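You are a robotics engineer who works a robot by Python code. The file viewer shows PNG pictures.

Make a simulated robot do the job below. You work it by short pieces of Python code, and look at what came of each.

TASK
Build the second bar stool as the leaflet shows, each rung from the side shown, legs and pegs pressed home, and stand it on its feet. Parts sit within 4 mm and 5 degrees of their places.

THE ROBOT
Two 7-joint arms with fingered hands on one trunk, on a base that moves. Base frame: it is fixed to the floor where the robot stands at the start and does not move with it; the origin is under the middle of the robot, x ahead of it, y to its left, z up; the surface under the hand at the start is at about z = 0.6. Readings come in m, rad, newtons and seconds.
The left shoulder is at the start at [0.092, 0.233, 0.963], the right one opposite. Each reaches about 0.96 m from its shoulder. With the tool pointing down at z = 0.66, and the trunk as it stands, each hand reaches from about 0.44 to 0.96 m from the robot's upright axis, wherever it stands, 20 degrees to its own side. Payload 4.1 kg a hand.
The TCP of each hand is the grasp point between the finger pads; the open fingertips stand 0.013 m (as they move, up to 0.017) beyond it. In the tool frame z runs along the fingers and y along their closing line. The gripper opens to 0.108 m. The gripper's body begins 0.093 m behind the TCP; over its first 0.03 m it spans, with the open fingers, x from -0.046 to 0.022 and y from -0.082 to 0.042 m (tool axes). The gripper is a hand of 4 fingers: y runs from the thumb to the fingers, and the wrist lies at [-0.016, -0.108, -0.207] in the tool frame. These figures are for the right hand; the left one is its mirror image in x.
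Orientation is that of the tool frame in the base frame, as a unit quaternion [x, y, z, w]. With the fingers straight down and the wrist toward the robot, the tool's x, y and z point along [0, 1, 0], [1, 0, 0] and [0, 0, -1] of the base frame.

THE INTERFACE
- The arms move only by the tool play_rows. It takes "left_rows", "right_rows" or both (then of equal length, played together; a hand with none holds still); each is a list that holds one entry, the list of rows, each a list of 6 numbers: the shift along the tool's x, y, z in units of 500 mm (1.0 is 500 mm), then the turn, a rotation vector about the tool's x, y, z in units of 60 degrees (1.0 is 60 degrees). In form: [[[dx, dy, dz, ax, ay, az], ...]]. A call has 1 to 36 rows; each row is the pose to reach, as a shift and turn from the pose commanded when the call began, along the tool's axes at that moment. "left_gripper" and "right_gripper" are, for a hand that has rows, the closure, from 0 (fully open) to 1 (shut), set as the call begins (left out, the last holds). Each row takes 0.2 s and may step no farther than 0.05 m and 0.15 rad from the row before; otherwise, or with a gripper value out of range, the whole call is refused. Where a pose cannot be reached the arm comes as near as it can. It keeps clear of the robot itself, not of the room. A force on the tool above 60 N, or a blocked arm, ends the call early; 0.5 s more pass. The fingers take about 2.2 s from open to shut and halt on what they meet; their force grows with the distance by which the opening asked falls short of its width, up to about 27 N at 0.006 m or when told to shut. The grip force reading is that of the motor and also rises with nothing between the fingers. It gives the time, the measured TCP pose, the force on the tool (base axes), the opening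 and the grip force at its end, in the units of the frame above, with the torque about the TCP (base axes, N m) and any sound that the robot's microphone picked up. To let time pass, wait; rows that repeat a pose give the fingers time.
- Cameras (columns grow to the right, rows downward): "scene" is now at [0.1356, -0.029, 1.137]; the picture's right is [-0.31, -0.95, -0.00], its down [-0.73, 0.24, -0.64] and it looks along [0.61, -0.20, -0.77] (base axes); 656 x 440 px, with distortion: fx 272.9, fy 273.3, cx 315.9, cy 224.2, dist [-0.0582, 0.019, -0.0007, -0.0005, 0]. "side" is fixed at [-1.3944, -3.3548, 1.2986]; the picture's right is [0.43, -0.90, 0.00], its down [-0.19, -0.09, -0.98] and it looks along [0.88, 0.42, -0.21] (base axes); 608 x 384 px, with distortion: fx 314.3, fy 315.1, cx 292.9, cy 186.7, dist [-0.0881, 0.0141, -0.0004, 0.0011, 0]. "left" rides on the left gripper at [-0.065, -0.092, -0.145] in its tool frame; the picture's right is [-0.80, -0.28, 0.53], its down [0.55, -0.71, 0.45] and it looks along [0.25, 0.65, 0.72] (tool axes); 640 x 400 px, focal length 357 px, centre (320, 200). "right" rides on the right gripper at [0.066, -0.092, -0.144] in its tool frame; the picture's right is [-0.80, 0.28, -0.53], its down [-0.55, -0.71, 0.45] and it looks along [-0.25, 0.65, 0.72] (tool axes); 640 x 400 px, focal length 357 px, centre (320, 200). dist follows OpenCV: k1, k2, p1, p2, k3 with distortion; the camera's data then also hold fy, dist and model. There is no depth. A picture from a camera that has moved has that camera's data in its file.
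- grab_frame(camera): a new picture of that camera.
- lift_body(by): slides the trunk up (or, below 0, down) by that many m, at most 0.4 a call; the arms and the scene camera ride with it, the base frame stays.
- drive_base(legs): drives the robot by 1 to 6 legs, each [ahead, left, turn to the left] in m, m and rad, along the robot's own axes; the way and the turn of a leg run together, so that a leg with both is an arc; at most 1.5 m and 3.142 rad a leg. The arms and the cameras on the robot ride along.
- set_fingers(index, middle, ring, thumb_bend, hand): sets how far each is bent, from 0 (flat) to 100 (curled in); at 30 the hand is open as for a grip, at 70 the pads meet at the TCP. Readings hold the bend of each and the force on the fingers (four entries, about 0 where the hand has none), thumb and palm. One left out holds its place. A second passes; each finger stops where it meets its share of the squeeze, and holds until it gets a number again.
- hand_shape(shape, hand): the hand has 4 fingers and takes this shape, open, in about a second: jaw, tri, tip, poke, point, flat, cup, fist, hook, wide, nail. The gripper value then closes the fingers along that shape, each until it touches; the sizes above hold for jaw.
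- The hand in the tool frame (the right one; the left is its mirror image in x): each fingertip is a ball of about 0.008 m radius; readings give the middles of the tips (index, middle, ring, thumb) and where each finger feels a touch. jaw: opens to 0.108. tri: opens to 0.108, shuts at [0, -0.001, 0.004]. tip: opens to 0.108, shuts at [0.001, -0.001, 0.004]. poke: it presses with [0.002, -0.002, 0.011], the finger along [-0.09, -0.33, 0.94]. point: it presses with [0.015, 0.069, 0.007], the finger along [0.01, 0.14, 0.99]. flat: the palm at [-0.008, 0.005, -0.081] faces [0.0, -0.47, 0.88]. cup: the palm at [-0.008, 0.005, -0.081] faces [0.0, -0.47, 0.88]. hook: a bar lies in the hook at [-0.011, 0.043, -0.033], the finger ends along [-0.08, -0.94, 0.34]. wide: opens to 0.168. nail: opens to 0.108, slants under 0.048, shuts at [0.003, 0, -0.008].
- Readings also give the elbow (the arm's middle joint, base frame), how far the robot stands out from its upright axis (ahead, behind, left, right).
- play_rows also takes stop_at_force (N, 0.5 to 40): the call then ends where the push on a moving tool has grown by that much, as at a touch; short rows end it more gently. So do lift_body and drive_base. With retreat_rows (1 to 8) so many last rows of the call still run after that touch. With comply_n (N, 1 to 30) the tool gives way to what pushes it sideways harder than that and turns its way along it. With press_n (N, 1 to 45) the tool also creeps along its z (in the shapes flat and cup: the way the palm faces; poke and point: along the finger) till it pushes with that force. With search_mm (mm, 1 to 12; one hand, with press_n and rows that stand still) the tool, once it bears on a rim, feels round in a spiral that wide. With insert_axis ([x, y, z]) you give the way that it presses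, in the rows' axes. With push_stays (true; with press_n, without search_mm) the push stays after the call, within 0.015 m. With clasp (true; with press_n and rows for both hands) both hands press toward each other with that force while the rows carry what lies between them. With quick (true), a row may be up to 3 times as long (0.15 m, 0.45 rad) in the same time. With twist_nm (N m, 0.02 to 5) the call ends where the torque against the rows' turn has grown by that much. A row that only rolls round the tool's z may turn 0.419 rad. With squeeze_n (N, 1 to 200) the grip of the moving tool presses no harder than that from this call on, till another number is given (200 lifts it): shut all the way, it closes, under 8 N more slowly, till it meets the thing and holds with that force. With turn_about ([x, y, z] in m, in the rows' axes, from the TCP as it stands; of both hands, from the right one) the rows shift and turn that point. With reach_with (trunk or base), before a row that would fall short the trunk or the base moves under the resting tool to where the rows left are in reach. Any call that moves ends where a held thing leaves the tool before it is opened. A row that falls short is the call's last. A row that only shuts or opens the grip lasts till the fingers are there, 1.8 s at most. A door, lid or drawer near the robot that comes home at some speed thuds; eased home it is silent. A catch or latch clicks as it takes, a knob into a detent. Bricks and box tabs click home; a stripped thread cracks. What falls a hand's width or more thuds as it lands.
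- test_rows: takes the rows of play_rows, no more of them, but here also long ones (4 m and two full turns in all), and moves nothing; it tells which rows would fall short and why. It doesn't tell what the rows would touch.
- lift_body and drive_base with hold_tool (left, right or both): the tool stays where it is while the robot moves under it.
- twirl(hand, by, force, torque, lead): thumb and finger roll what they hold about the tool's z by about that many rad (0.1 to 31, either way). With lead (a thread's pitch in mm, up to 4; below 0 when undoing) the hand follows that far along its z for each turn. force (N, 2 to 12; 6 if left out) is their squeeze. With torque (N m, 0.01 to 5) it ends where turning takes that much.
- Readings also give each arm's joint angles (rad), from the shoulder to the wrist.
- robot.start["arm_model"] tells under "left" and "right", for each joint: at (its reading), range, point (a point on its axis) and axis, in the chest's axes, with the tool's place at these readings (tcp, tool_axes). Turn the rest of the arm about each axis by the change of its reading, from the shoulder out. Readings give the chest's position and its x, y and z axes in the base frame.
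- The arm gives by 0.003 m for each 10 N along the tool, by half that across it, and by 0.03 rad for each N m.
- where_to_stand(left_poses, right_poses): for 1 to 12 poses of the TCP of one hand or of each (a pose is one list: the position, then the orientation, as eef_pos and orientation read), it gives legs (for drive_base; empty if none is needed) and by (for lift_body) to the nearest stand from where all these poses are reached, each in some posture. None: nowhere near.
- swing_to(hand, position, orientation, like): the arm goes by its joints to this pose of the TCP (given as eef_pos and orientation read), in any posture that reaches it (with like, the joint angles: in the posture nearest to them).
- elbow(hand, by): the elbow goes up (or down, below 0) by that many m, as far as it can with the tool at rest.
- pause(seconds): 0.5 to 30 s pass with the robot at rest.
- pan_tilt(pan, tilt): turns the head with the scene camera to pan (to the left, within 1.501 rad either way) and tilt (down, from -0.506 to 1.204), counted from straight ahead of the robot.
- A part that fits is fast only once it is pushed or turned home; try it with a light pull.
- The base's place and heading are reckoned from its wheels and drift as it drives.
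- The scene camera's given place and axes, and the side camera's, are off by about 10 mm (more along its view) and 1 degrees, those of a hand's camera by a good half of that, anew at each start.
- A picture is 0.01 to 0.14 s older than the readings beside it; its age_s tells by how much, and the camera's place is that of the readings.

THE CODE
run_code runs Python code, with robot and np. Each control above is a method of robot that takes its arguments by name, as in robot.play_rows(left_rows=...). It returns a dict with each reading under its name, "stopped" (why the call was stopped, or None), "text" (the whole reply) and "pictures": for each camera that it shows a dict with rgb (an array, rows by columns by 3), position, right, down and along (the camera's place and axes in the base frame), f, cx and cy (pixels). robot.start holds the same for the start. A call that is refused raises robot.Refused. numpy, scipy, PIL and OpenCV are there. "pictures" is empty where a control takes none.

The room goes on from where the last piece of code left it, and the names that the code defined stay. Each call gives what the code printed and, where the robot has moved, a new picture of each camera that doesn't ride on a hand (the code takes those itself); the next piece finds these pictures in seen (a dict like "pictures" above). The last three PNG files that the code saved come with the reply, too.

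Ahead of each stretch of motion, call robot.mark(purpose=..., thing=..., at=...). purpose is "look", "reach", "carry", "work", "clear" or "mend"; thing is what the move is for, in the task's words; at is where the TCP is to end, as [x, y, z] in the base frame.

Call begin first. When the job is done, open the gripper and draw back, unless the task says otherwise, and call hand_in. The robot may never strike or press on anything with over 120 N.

Request:
begin()

```text
The code runs in /workdir/runs/start0.
time: 0.0
left_eef_pos: [0.6635, -0.0332, 0.9033]
left_orientation: [0.707, 0.707, 0.0, -0.001]
left_ft_force: [0.0, -1.2, -0.1]
left_moment: [0.0, 0.01, 0.03]
left_finger_gap: 0.1078
left_gripper_force: 0.2
left_shape: jaw
left_bend: [30.0, 30.0, 30.0, 30.0]
left_finger forces: [0.0, 0.0, 0.0, 0.0, 0.0, 0.0]
left_fingertips: [[-0.0093, 0.0614, 0.0044], [0.0097, 0.061, 0.0036], [0.0272, 0.0614, -0.0002], [0.0069, -0.0604, 0.001]]
left_joint angles: [1.497, 0.504, -0.937, 1.784, 0.96, -1.826, 1.377]
left_elbow: [0.4717, 0.2854, 0.9675]
right_eef_pos: [0.3826, -0.5553, 0.8899]
right_orientation: [0.707, 0.707, 0.0, -0.002]
right_ft_force: [0.4, -0.2, -0.1]
right_moment: [0.01, 0.02, -0.02]
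right_finger_gap: 0.1075
right_gripper_force: 0.0
right_shape: jaw
right_bend: [30.0, 30.0, 30.0, 30.0]
right_finger forces: [0.0, 0.0, 0.0, 0.0, 0.0, 0.0]
right_fingertips: [[0.0092, 0.061, 0.0033], [-0.0099, 0.062, 0.004], [-0.0279, 0.0621, 0.0], [-0.0074, -0.0614, 0.0015]]
right_joint angles: [-0.599, 1.375, 1.124, 2.276, 1.578, -1.473, 0.414]
right_elbow: [-0.0193, -0.6127, 0.9157]
trunk travel left (down, up): [-0.45, 0.49]
robot x, y, heading: [0.0021, 0.0026, 0.001]
stands out: [0.746, 0.289, 0.349, 0.684]
chest position: [0.0023, -0.0012, 0.9432]
chest axes: [[1.0, 0.0, -0.003], [0.0, 1.0, 0.0021], [0.003, -0.0021, 1.0]]
head pan, tilt: [-0.312, 0.878]
at 0 s; pictures: scene, side
```

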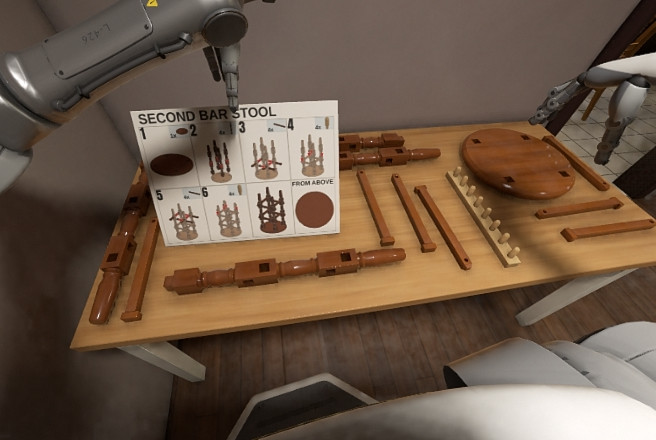

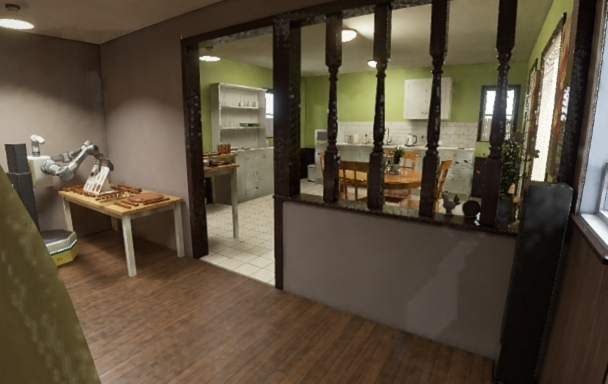

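```python
import cv2, json
from PIL import Image
print(robot.start.keys())
print({k:(v if k not in('pictures','text') else None) for k,v in robot.start.items()})
P=robot.start['pictures']
for k,v in P.items(): print(k,{a:b for a,b in v.items() if a!='rgb'})
def up(rgb,box=None,s=3,name='a.png'):
    im=rgb if box is None else rgb[box[1]:box[3],box[0]:box[2]]
    im=cv2.resize(im,None,fx=s,fy=s,interpolation=cv2.INTER_CUBIC)
    Image.fromarray(im).save(name)
up(P['scene']['rgb'],(120,90,350,255),6,'a.png')
up(P['scene']['rgb'],None,2.5,'b.png')
r=robot.grab_frame(camera='left'); print(r.keys())
up(r['pictures']['left']['rgb'],None,2,'c.png')
```

```text
dict_keys(['stopped', 'text', 'time', 'left_eef_pos', 'left_orientation', 'left_ft_force', 'left_moment', 'left_finger_gap', 'left_gripper_force', 'left_shape', 'left_bend', 'left_finger forces', 'left_fingertips', 'left_joint angles', 'left_elbow', 'right_eef_pos', 'right_orientation', 'right_ft_force', 'right_moment', 'right_finger_gap', 'right_gripper_force', 'right_shape', 'right_bend', 'right_finger forces', 'right_fingertips', 'right_joint angles', 'right_elbow', 'trunk travel left (down, up)', 'robot x, y, heading', 'stands out', 'chest position', 'chest axes', 'head pan, tilt', 'pictures', 'arm_model'])
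{'stopped': None, 'text': None, 'time': 0.0, 'left_eef_pos': [0.6635, -0.0332, 0.9033], 'left_orientation': [0.707, 0.707, 0.0, -0.001], 'left_ft_force': [0.0, -1.2, -0.1], 'left_moment': [0.0, 0.01, 0.03], 'left_finger_gap': 0.1078, 'left_gripper_force': 0.2, 'left_shape': 'jaw', 'left_bend': [30.0, 30.0, 30.0, 30.0], 'left_finger forces': [0.0, 0.0, 0.0, 0.0, 0.0, 0.0], 'left_fingertips': [[-0.0093, 0.0614, 0.0044], [0.0097, 0.061, 0.0036], [0.0272, 0.0614, -0.0002], [0.0069, -0.0604, 0.001]], 'left_joint angles': [1.497, 0.504, -0.937, 1.784, 0.96, -1.826, 1.377], 'left_elbow': [0.4717, 0.2854, 0.9675], 'right_eef_pos': [0.3826, -0.5553, 0.8899], 'right_orientation': [0.707, 0.707, 0.0, -0.002], 'right_ft_force': [0.4, -0.2, -0.1], 'right_moment': [0.01, 0.02, -0.02], 'right_finger_gap': 0.1075, 'right_gripper_force': 0.0, 'right_shape': 'jaw', 'right_bend': [30.0, 30.0, 30.0, 30.0], 'right_finger forces': [0.0, 0.0, 0.0, 0.0, 0.0, 0.0], 'right_fingertips': [[0.0092, 0.061, 0.0033], [-0.0099, 0.062, 0.004], [-0.0279, 0.0621, 0.0], [-0.0074, -0.0614, 0.0015]], 'right_joint angles': [-0.599, 1.375, 1.124, 2.276, 1.578, -1.473, 0.414], 'right_elbow': [-0.0193, -0.6127, 0.9157], 'trunk travel left (down, up)': [-0.45, 0.49], 'robot x, y, heading': [0.0021, 0.0026, 0.001], 'stands out': [0.746, 0.289, 0.349, 0.684], 'chest position': [0.0023, -0.0012, 0.9432], 'chest axes': [[1.0, 0.0, -0.003], [0.0, 1.0, 0.0021], [0.003, -0.0021, 1.0]], 'head pan, tilt': [-0.312, 0.878], 'pictures': None, 'arm_model': {'left': {'at': [1.49749, 0.50388, -0.93689, 1.78303, 0.95958, -1.82596, 1.37759], 'range': [[-1.15192, 2.96706], [-0.40143, 2.56563], [-2.56563, 2.56563], [0.03491, 2.51327], [-2.86234, 2.86234], [-2.00713, 2.00713], [-3.00197, 3.00197]], 'point': [[0.0672, 0.1677, 0.0001],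 [0.0888, 0.2353, 0.0193], [0.201, 0.26, 0.0186], [0.4692, 0.2884, 0.0271], [0.5002, 0.1886, 0.0625], [0.5499, -0.0117, 0.1722], [0.5832, -0.0118, 0.1285]], 'axis': [[0.0009, -0.956, -0.2935], [0.0704, -0.2927, 0.9536], [-0.9767, -0.2146, 0.0062], [0.0635, -0.3161, -0.9466], [0.0051, 0.9486, -0.3164], [-0.7809, -0.1939, -0.5939], [-0.6057, 0.0025, 0.7957]], 'slides': [False, False, False, False, False, False, False], 'tcp': [0.6591, -0.0285, -0.0341], 'tool_axes': [[0.0, 1.0, -0.0032], [1.0, 0.0, 0.0049], [0.0049, -0.0032, -1.0]]}, 'right': {'at': [-0.59847, 1.37462, 1.12417, 2.27556, 1.5776, -1.47288, 0.41277], 'range': [[-1.15192, 2.96706], [-0.40143, 2.56563], [-2.56563, 2.56563], [0.03491, 2.51327], [-2.86234, 2.86234], [-2.00713, 2.00713], [-3.00197, 3.00197]], 'point': [[0.0672, -0.1637, 0.0009], [0.0549, -0.2361, 0.0046], [0.0241, -0.346, -0.0086], [-0.0224, -0.6114, -0.0228], [0.0705, -0.598, 0.0351], [0.2674, -0.5676, 0.1574], [0.3007, -0.5678, 0.1136]], 'axis': [[-0.0009, -0.9547, 0.2976], [-0.8278, 0.1676, 0.5354], [-0.2679, -0.9566, -0.1147], [-0.5338, 0.0483, 0.8443], [0.7846, 0.4008, 0.4731], [0.3191, -0.9152, 0.2461], [0.6058, -0.0027, -0.7956]], 'slides': [False, False, False, False, False, False, False], 'tcp': [0.3767, -0.5521, -0.0491], 'tool_axes': [[0.0001, 1.0, -0.0033], [1.0, -0.0001, 0.005], [0.005, -0.0033, -1.0]]}}}
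scene {'position': array([ 0.1356, -0.029 ,  1.137 ]), 'right': array([-0.3079, -0.9514, -0.0011]), 'down': array([-0.7341,  0.2383, -0.6358]), 'along': array([ 0.6052, -0.195 , -0.7718]), 'f': 272.9, 'cx': 315.9, 'cy': 224.2, 'fy': 273.3, 'dist': array([-0.0582,  0.019 , -0.0007, -0.0005,  0.    ]), 'model': 'radial', 'age_s': 0.113}
right {'position': array([ 0.2904, -0.4908,  1.0348]), 'right': array([ 0.2837, -0.7982,  0.5314]), 'down': array([-0.7052, -0.5492, -0.4485]), 'along': array([ 0.6498, -0.2475, -0.7187]), 'f': 356.7, 'cx': 320.0, 'cy': 200.0, 'age_s': 0.101}
left {'position': array([ 0.5721, -0.0984,  1.0495]), 'right': array([-0.283 , -0.7979, -0.5322]), 'down': array([-0.7075,  0.5483, -0.4459]), 'along': array([ 0.6475,  0.2503, -0.7198]), 'f': 356.7, 'cx': 320.0, 'cy': 200.0, 'age_s': 0.125}
side {'position': array([-1.3944, -3.3548,  1.2986]), 'right': array([ 0.4296, -0.903 ,  0.    ]), 'down': array([-0.1859, -0.0884, -0.9786]), 'along': array([ 0.8837,  0.4204, -0.2059]), 'f': 314.3, 'cx': 292.9, 'cy': 186.7, 'fy': 315.1, 'dist': array([-0.0881,  0.0141, -0.0004,  0.0011,  0.    ]), 'model': 'radial', 'age_s': 0.12}
dict_keys(['stopped', 'text', 'taken', 'pictures'])
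at 0 s; pictures: a.png, b.png, c.png
```

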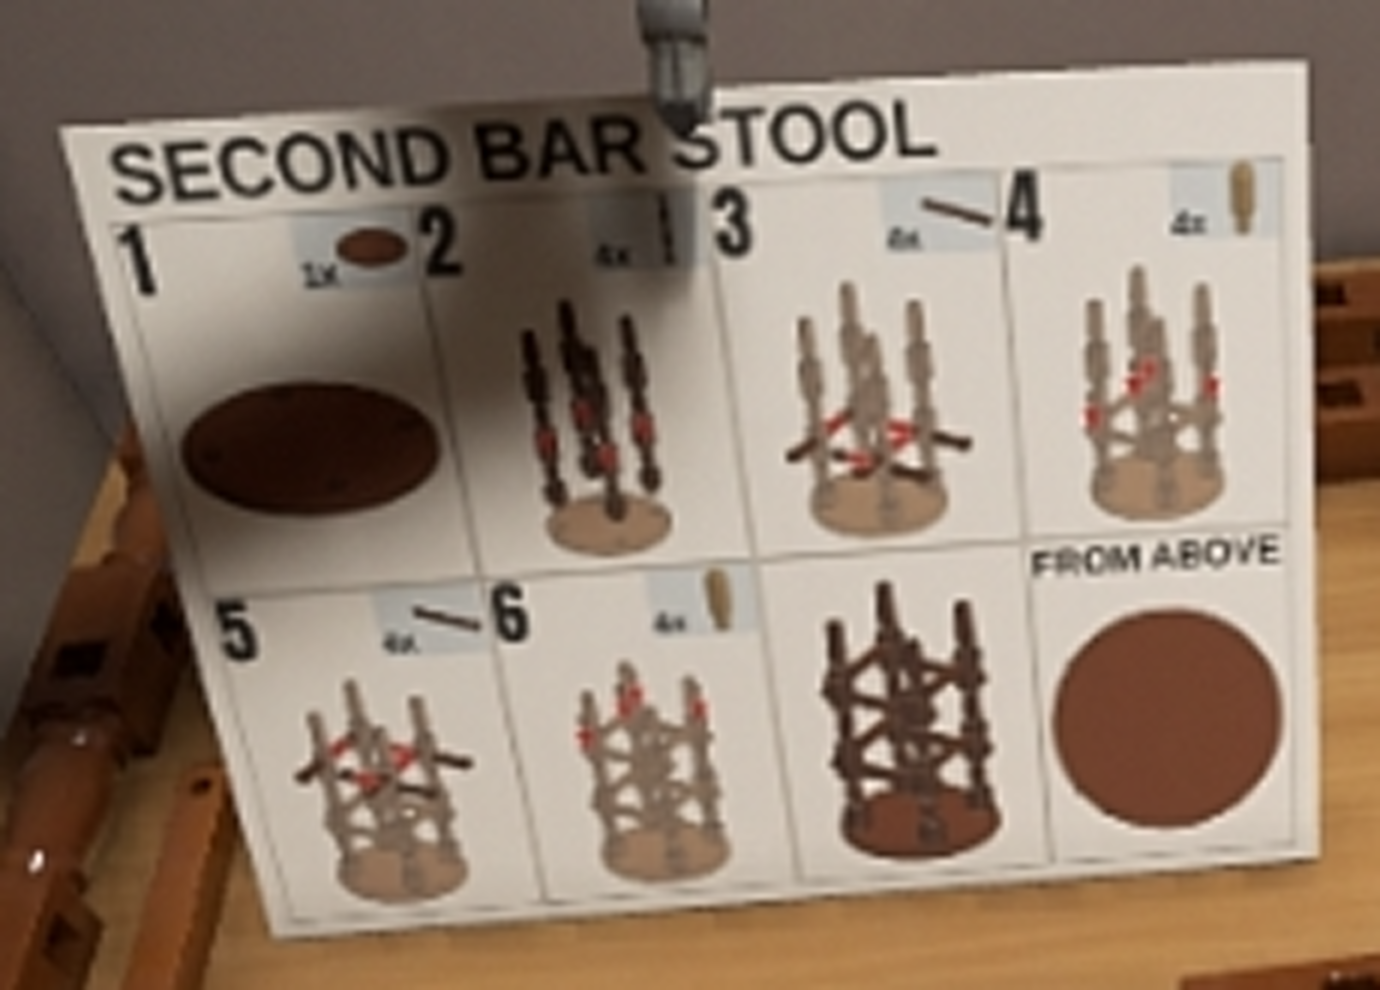

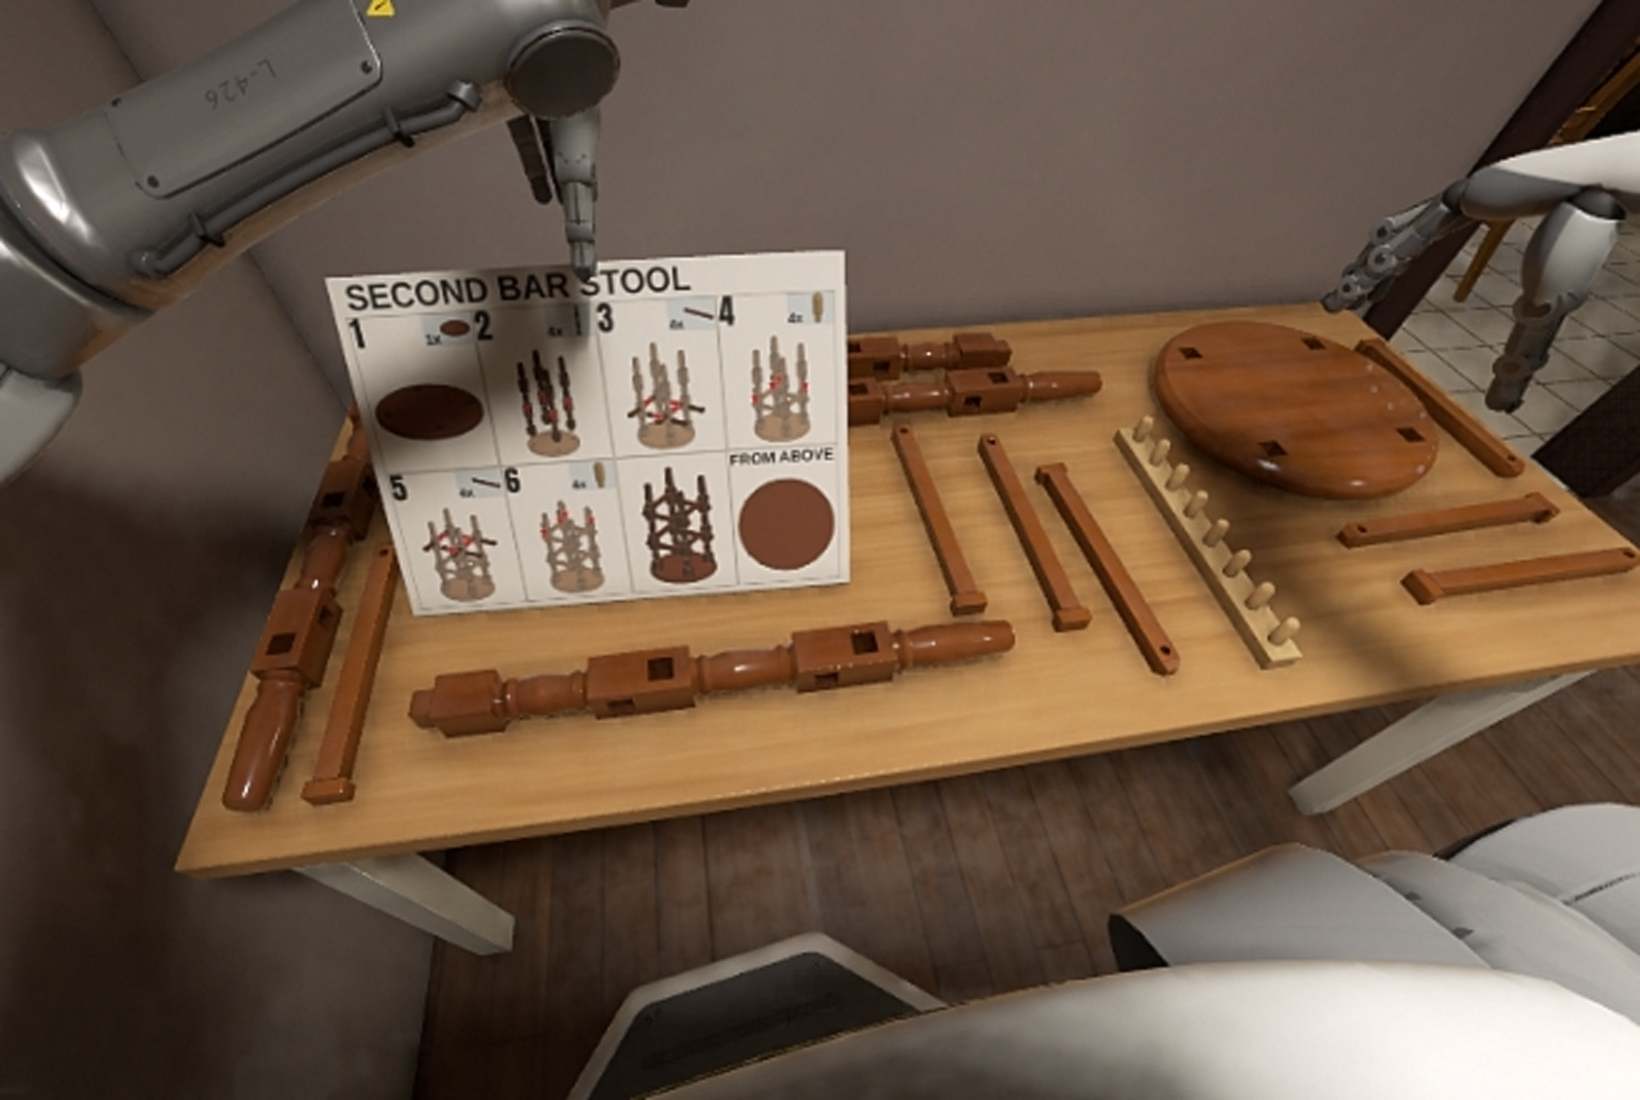

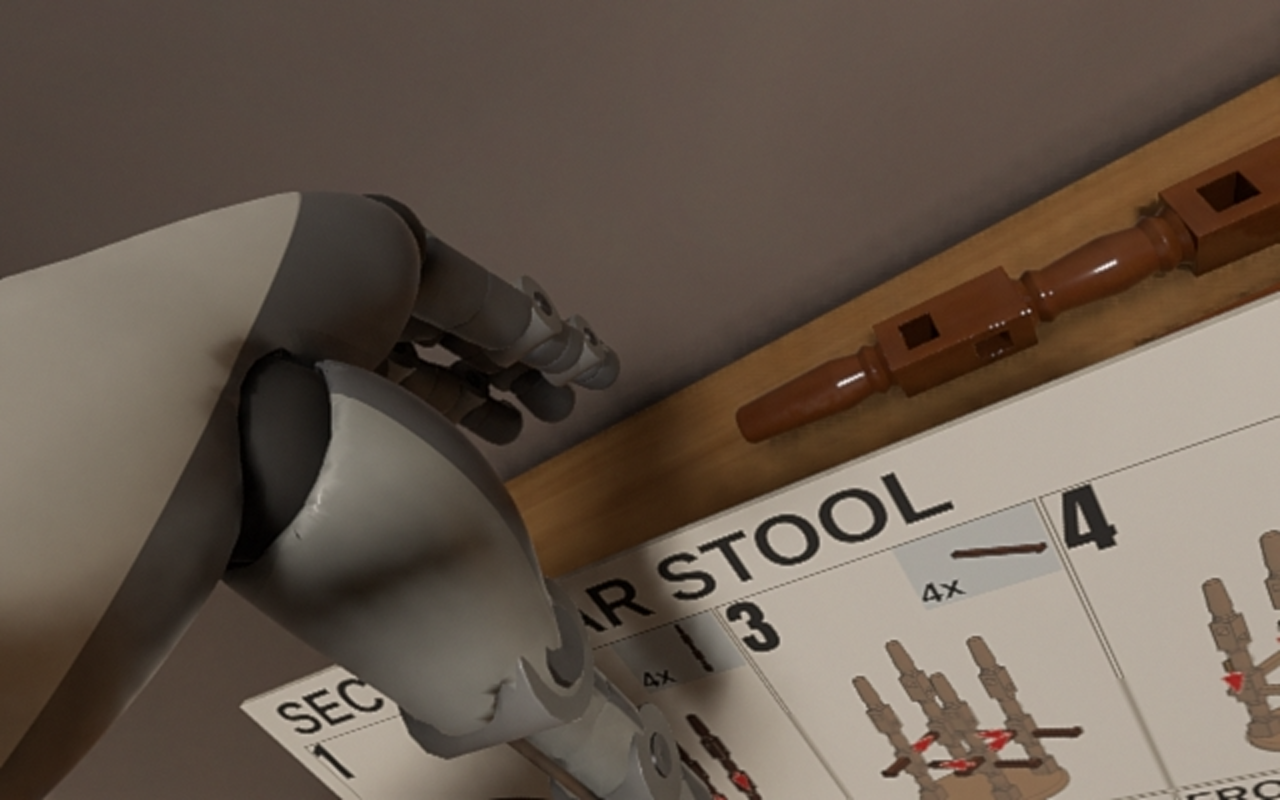

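```python
r=robot.grab_frame(camera='right'); R0=r['pictures']['right']
up(R0['rgb'],None,2,'a.png')
L0=P['left']
up(L0['rgb'],(380,270,640,400),6,'b.png')
up(P['side']['rgb'],(0,110,220,290),6,'c.png')
```

```text
at 0 s; pictures: a.png, b.png, c.png
```

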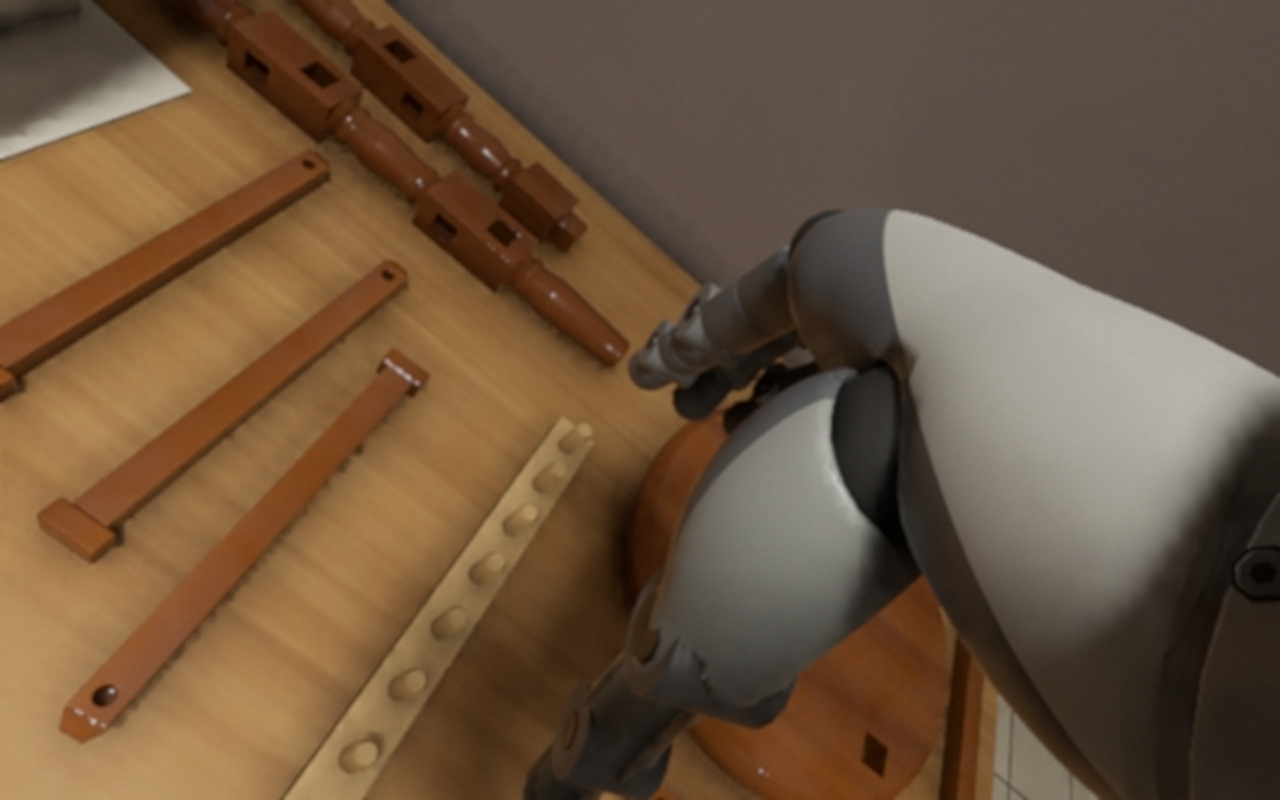

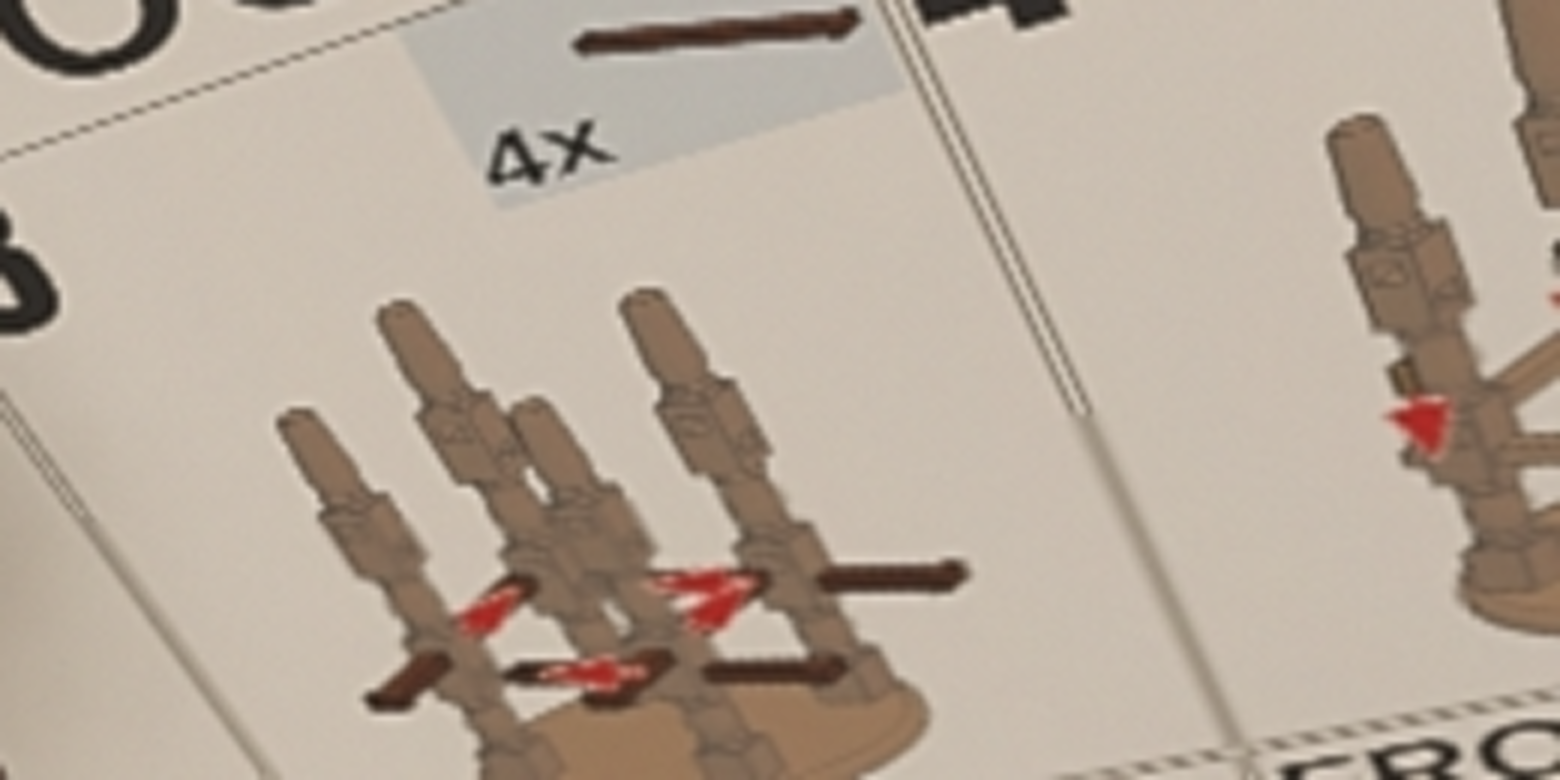

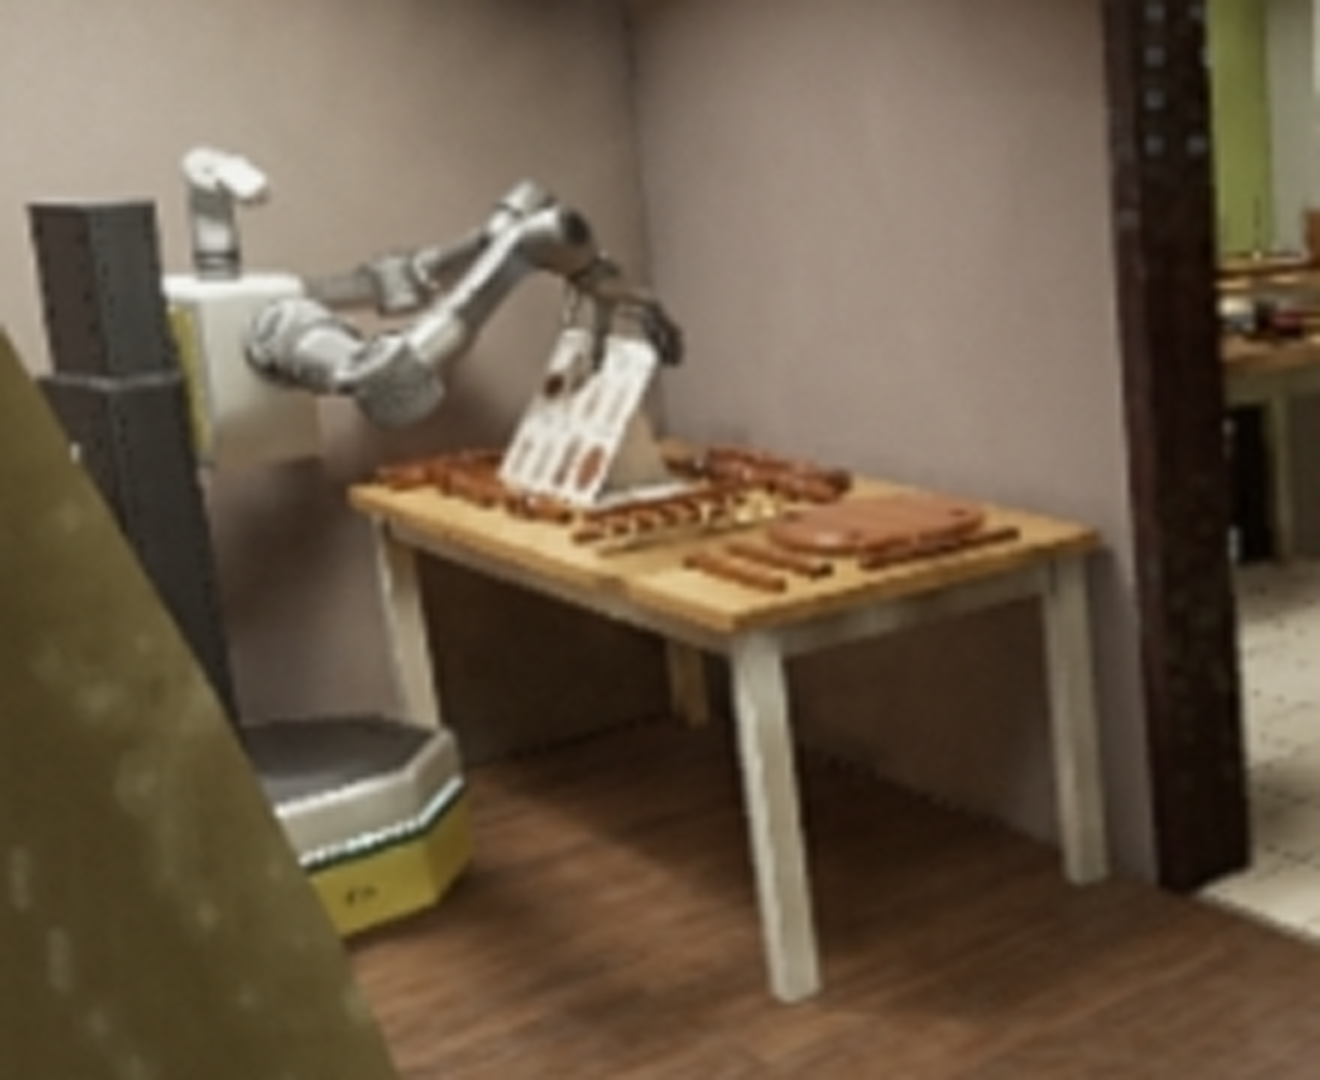

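```python
from scipy.spatial.transform import Rotation as Rot
np.set_printoptions(precision=4,suppress=True,linewidth=160)
def camK(c):
    return np.array([[c['f'],0,c['cx']],[0,c.get('fy',c['f']),c['cy']],[0,0,1.]]), np.array(c.get('dist',np.zeros(5)),float)
def camR(c):
    M=np.array([c['right'],c['down'],c['along']],float)
    U,S,Vt=np.linalg.svd(M); return U@Vt
def proj(c,X):
    X=np.asarray(X,float); sh=X.shape[:-1]
    K,d=camK(c); Y=(X.reshape(-1,3)-np.array(c['position']))@camR(c).T
    z=np.maximum(Y[:,2],1e-4); x=Y[:,0]/z; y=Y[:,1]/z; r2=x*x+y*y
    k=1+d[0]*r2+d[1]*r2*r2+d[4]*r2**3
    xd=x*k+2*d[2]*x*y+d[3]*(r2+2*x*x); yd=y*k+d[2]*(r2+2*y*y)+2*d[3]*x*y
    return np.stack([K[0,0]*xd+K[0,2],K[1,1]*yd+K[1,2]],-1).reshape(sh+(2,))
def ray(c,uv):
    K,d=camK(c); uv=np.asarray(uv,float).reshape(-1,1,2)
    n=cv2.undistortPointsIter(uv,K,d,None,None,(3,50,1e-10)).reshape(-1,2)
    D=np.c_[n,np.ones(len(n))]@camR(c); return D/np.linalg.norm(D,axis=1,keepdims=True)
def onz(c,uv,z):
    D=ray(c,uv); p=np.array(c['position']); t=(z-p[2])/D[:,2]; o=p+D*t[:,None]
    return o[0] if np.ndim(uv)==1 else o
def tri(obs):
    A=np.zeros((3,3));b=np.zeros(3)
    for c,uv in obs:
        d=ray(c,uv)[0];M=np.eye(3)-np.outer(d,d);A+=M;b+=M@np.array(c['position'])
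    X=np.linalg.solve(A,b)
    return X,[np.round(proj(c,X)-np.array(uv),1) for c,uv in obs]
def ortho(c,z,xr,yr,res=0.001,grid=0.05,name=None):
    xs=np.arange(xr[1],xr[0],-res); ys=np.arange(yr[1],yr[0],-res)
    X,Y=np.meshgrid(xs,ys,indexing='ij')
    uv=proj(c,np.stack([X,Y,np.full_like(X,z)],-1)).astype(np.float32)
    im=cv2.remap(c['rgb'],uv[...,0],uv[...,1],cv2.INTER_CUBIC).copy()
    if grid:
        for x in np.arange(np.ceil(xr[0]/grid)*grid,xr[1],grid):
            i=int(round((xr[1]-x)/res)); 
            cv2.putText(im,'%.2f'%x,(2,i-2),0,0.4,(255,255,0),1)
            for y in np.arange(np.ceil(yr[0]/grid)*grid,yr[1],grid):
                j=int(round((yr[1]-y)/res)); cv2.drawMarker(im,(j,i),(0,255,255),cv2.MARKER_CROSS,5,1)
        for y in np.arange(np.ceil(yr[0]/grid)*grid,yr[1],grid):
            j=int(round((yr[1]-y)/res)); cv2.putText(im,'%.2f'%y,(j-15,12),0,0.38,(255,255,0),1)
    if name: Image.fromarray(im).save(name)
    return im
S0=P['scene']
ortho(S0,0.6,(0.2,1.1),(-1.15,0.5),0.001,0.1,'a.png');
ortho(R0,0.6,(0.2,1.1),(-1.15,0.5),0.001,0.1,'b.png');
ortho(L0,0.6,(0.2,1.1),(-1.15,0.5),0.001,0.1,'c.png');
```

```text
at 0 s; pictures: a.png, b.png, c.png
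```

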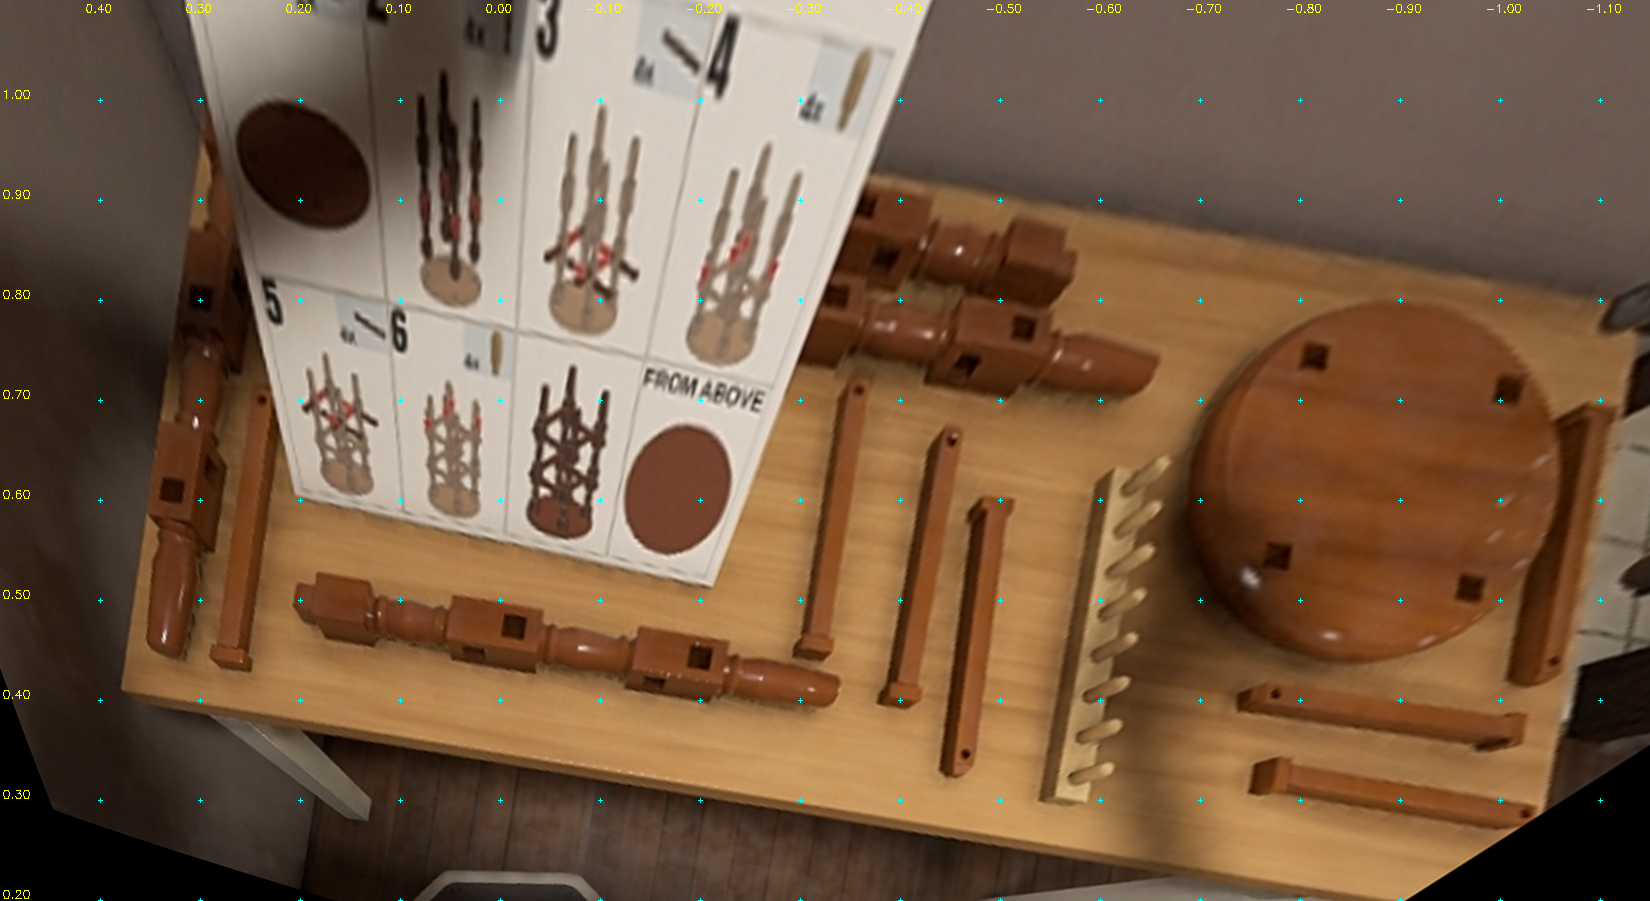

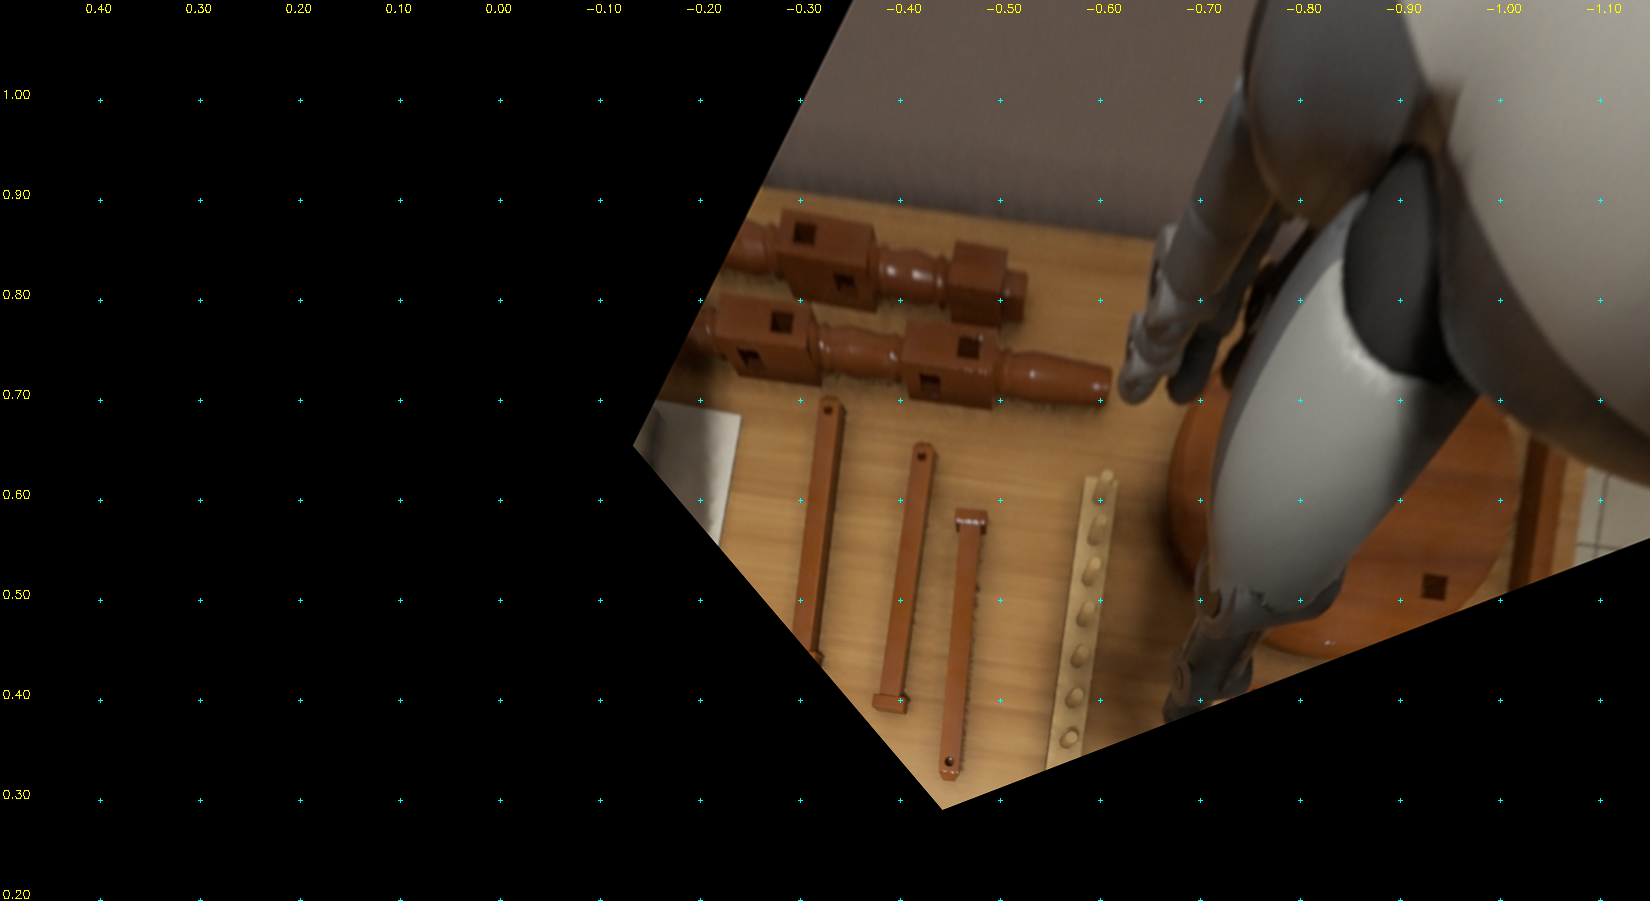

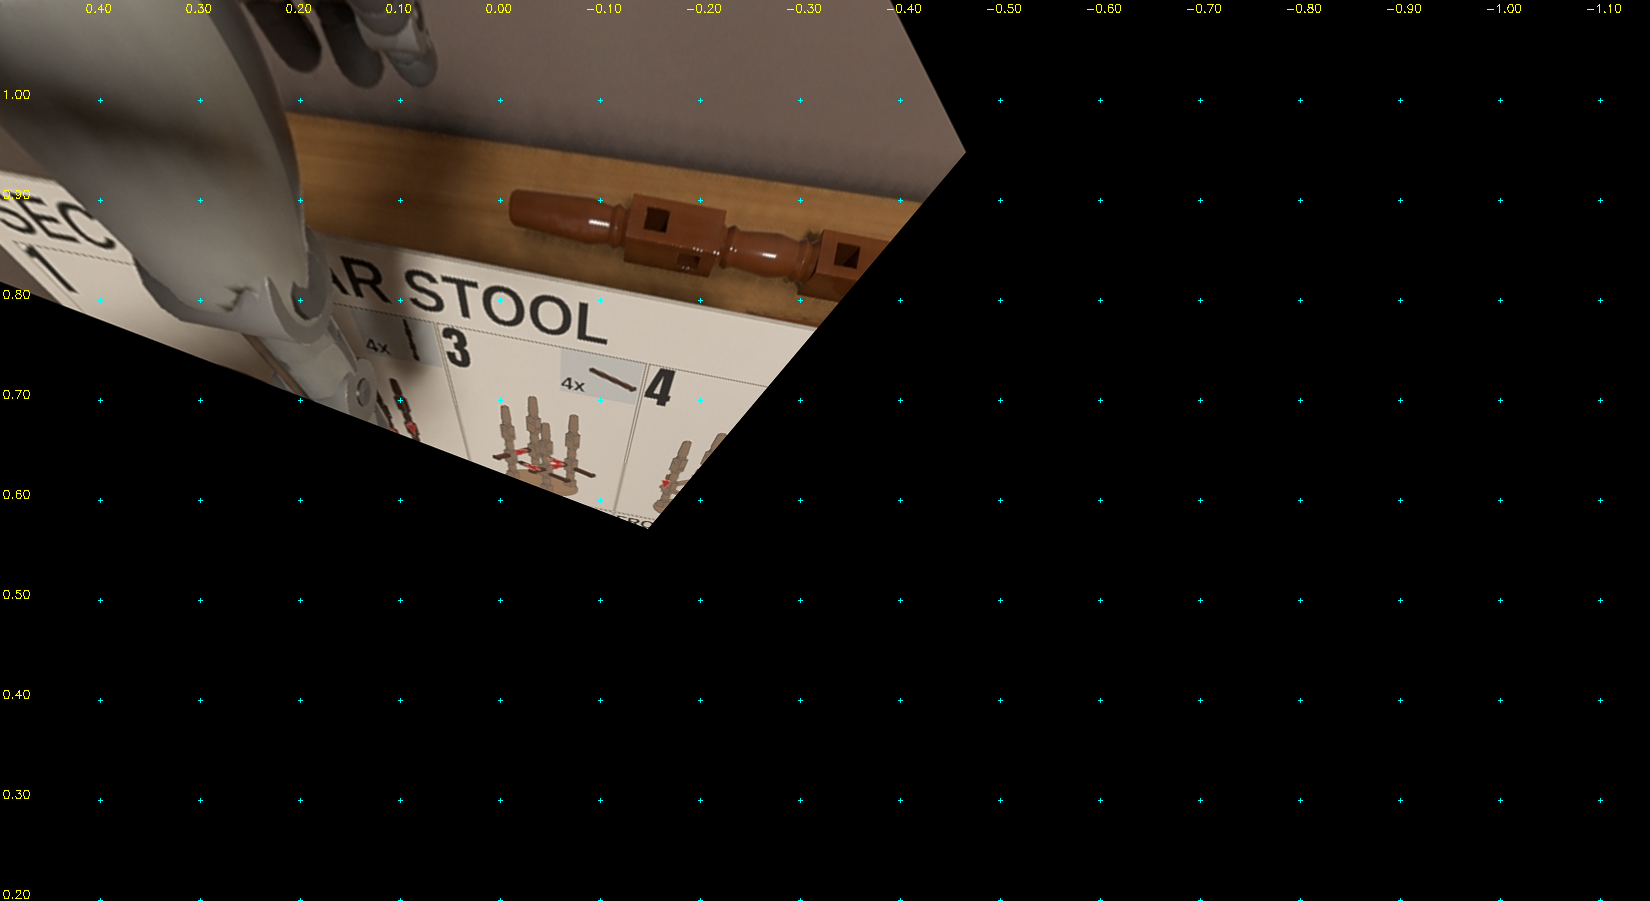

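```python
import time,os,pickle
print(os.cpu_count())
from scipy.optimize import least_squares
from scipy.spatial.transform import Slerp
AM=robot.start['arm_model']
ST=dict(robot.start)
LOG=[]
def upd(r):
    for k,v in r.items():
        if k not in('pictures',): ST[k]=v
    LOG.append({k:v for k,v in r.items() if k!='pictures'})
    return r
def T_(p,R):
    T=np.eye(4);T[:3,:3]=R;T[:3,3]=p;return T
def ortho3(M):
    U,S,Vt=np.linalg.svd(np.array(M,float)); return U@Vt
def pose(h,st=None):
    st=st or ST
    return T_(st[h+'_eef_pos'],Rot.from_quat(st[h+'_orientation']).as_matrix())
def chest(st=None):
    st=st or ST
    return T_(st['chest position'],ortho3(np.array(st['chest axes']).T))
def inv(T): return np.linalg.inv(T)
def rv(v): return Rot.from_rotvec(np.array(v,float)).as_matrix()
def Rz(deg): return rv([0,0,np.radians(deg)])
def unit(v): v=np.array(v,float); return v/np.linalg.norm(v)
_AM={h:dict(at=np.array(AM[h]['at']),pt=np.array(AM[h]['point']),ax=np.array([unit(a) for a in AM[h]['axis']]),T=T_(AM[h]['tcp'],ortho3(np.array(AM[h]['tool_axes']).T)),rng=np.array(AM[h]['range'])) for h in AM}
def rod(a,t):
    K=np.array([[0,-a[2],a[1]],[a[2],0,-a[0]],[-a[1],a[0],0]]);return np.eye(3)+np.sin(t)*K+(1-np.cos(t))*K@K
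def fk(h,q,C=None,full=False):
    m=_AM[h]; T=np.eye(4) if C is None else C.copy(); pts=[];axs=[]
    for i in range(7):
        pts.append(T[:3,:3]@m['pt'][i]+T[:3,3]); axs.append(T[:3,:3]@m['ax'][i])
        R=rod(m['ax'][i],q[i]-m['at'][i]); T=T@T_(m['pt'][i]-R@m['pt'][i],R)
    T=T@m['T']
    return (T,np.array(pts),np.array(axs)) if full else T
for h in('left','right'):
    print(h,fk(h,ST[h+'_joint angles'],chest()),pose(h))
    print(fk(h,np.zeros(7),None,True)[1:])
# leaflet corners in scene
def sc(u,v): return [120+(u+0.5)/6-0.5,90+(v+0.5)/6-0.5]
BL,BR,TL,TR=sc(274,938),sc(1320,857),sc(60,127),sc(1308,60)
print(onz(S0,BL,0.6),onz(S0,BR,0.6))
print(tri([(S0,TL),(L0,[241/2,701/2])]))
```

```text
2
left [[ 0.0012  1.      0.0013  0.661 ]
 [ 1.     -0.0012 -0.0005 -0.0296]
 [-0.0005  0.0013 -1.      0.9067]
 [ 0.      0.      0.      1.    ]] [[ 0.      1.     -0.0014  0.6635]
 [ 1.      0.      0.0014 -0.0332]
 [ 0.0014 -0.0014 -1.      0.9033]
 [ 0.      0.      0.      1.    ]]
(array([[ 0.0672,  0.1677,  0.0001],
       [ 0.0672,  0.2412, -0.    ],
       [ 0.0676,  0.241 , -0.1149],
       [ 0.0999,  0.2405, -0.3828],
       [ 0.0686,  0.2402, -0.4886],
       [ 0.0692,  0.3049, -0.7132],
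       [ 0.0694,  0.3048, -0.7682]]), array([[ 0.0009, -0.956 , -0.2935],
       [ 1.    ,  0.    ,  0.003 ],
       [-0.003 ,  0.0021,  1.    ],
       [ 0.0001, -1.    ,  0.0021],
       [-0.0029,  0.0021,  1.    ],
       [ 0.0001, -1.    ,  0.0021],
       [-0.0028,  0.0022,  1.    ]]))
right [[ 0.0005  1.      0.001   0.3788]
 [ 1.     -0.0005 -0.0007 -0.5529]
 [-0.0007  0.001  -1.      0.8916]
 [ 0.      0.      0.      1.    ]] [[ 0.      1.     -0.0028  0.3826]
 [ 1.      0.      0.0028 -0.5553]
 [ 0.0028 -0.0028 -1.      0.8899]
 [ 0.      0.      0.      1.    ]]
(array([[ 0.0672, -0.1637,  0.0009],
       [ 0.0672, -0.2372,  0.001 ],
       [ 0.0675, -0.2374, -0.1139],
       [ 0.0998, -0.238 , -0.3818],
       [ 0.0685, -0.2382, -0.4875],
       [ 0.0692, -0.3038, -0.7119],
       [ 0.0693, -0.3039, -0.7669]]), array([[-0.0009, -0.9547,  0.2976],
       [-1.    , -0.0001, -0.003 ],
       [ 0.0029, -0.0021, -1.    ],
       [-0.0001, -1.    ,  0.0021],
       [ 0.0029, -0.0021, -1.    ],
       [-0.    , -1.    ,  0.0021],
       [ 0.003 , -0.0021, -1.    ]]))
[0.6046 0.2047 0.6   ] [ 0.5133 -0.2126  0.6   ]
(array([0.7133, 0.1598, 0.8814]), [array([0.7, 0.7]), array([-2.1, -0.3])])
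at 0 s; pictures: none, as the robot has not moved
```

```python
def b25(u,v): return [(u+.5)/2.5-.5,(v+.5)/2.5-.5]
print('floor/left wall',onz(S0,[b25(446,860),b25(416,1090)],0.0))
print('table',onz(S0,[b25(175,870),b25(1326,303),b25(1640,650),b25(850,333),b25(352,410),b25(1640,540)],0.6))
print('corner ray',ray(S0,[b25(75,10),b25(250,260),b25(340,390)]))
SD=P['side']
def sd(u,v): return [(u+.5)/6-.5,110+(v+.5)/6-.5]
print('side: table',onz(SD,[sd(350,487),sd(730,612),sd(1100,532)],0.6))
print('side: floor',onz(SD,[sd(470,768),sd(680,722),sd(800,765),sd(1060,858),sd(1160,890),sd(1200,890),sd(800,1000),sd(1090,882)],0.0))
up(S0['rgb'],(50,150,200,360),6,'a.png')
up(S0['rgb'],(430,110,656,280),6,'b.png')
up(R0['rgb'],(0,0,330,400),4,'c.png')
```

```text
floor/left wall [[0.6044 0.4053 0.    ]
 [0.3031 0.4495 0.    ]]
table [[ 0.4105  0.3781  0.6   ]
 [ 0.7932 -1.1178  0.6   ]
 [ 0.1996 -0.9052  0.6   ]
 [ 0.9292 -0.374   0.6   ]
 [ 0.9691  0.2934  0.6   ]
 [ 0.297  -1.0584  0.6   ]]
corner ray [[ 0.9152  0.3781 -0.1395]
 [ 0.8696  0.3477 -0.3505]
 [ 0.8117  0.3139 -0.4926]]
side: table [[ 0.3327  0.248   0.6   ]
 [ 0.1396 -1.1012  0.6   ]
 [ 0.6955 -1.2291  0.6   ]]
side: floor [[ 0.5069  0.3249  0.    ]
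 [ 0.8772  0.1962  0.    ]
 [ 0.8307 -0.2444  0.    ]
 [ 0.7437 -1.0256  0.    ]
 [ 0.725  -1.2674  0.    ]
 [ 0.7549 -1.3257  0.    ]
 [ 0.1938 -1.0655  0.    ]
 [ 0.6953 -1.1424  0.    ]]
at 0 s; pictures: a.png, b.png, c.png
```

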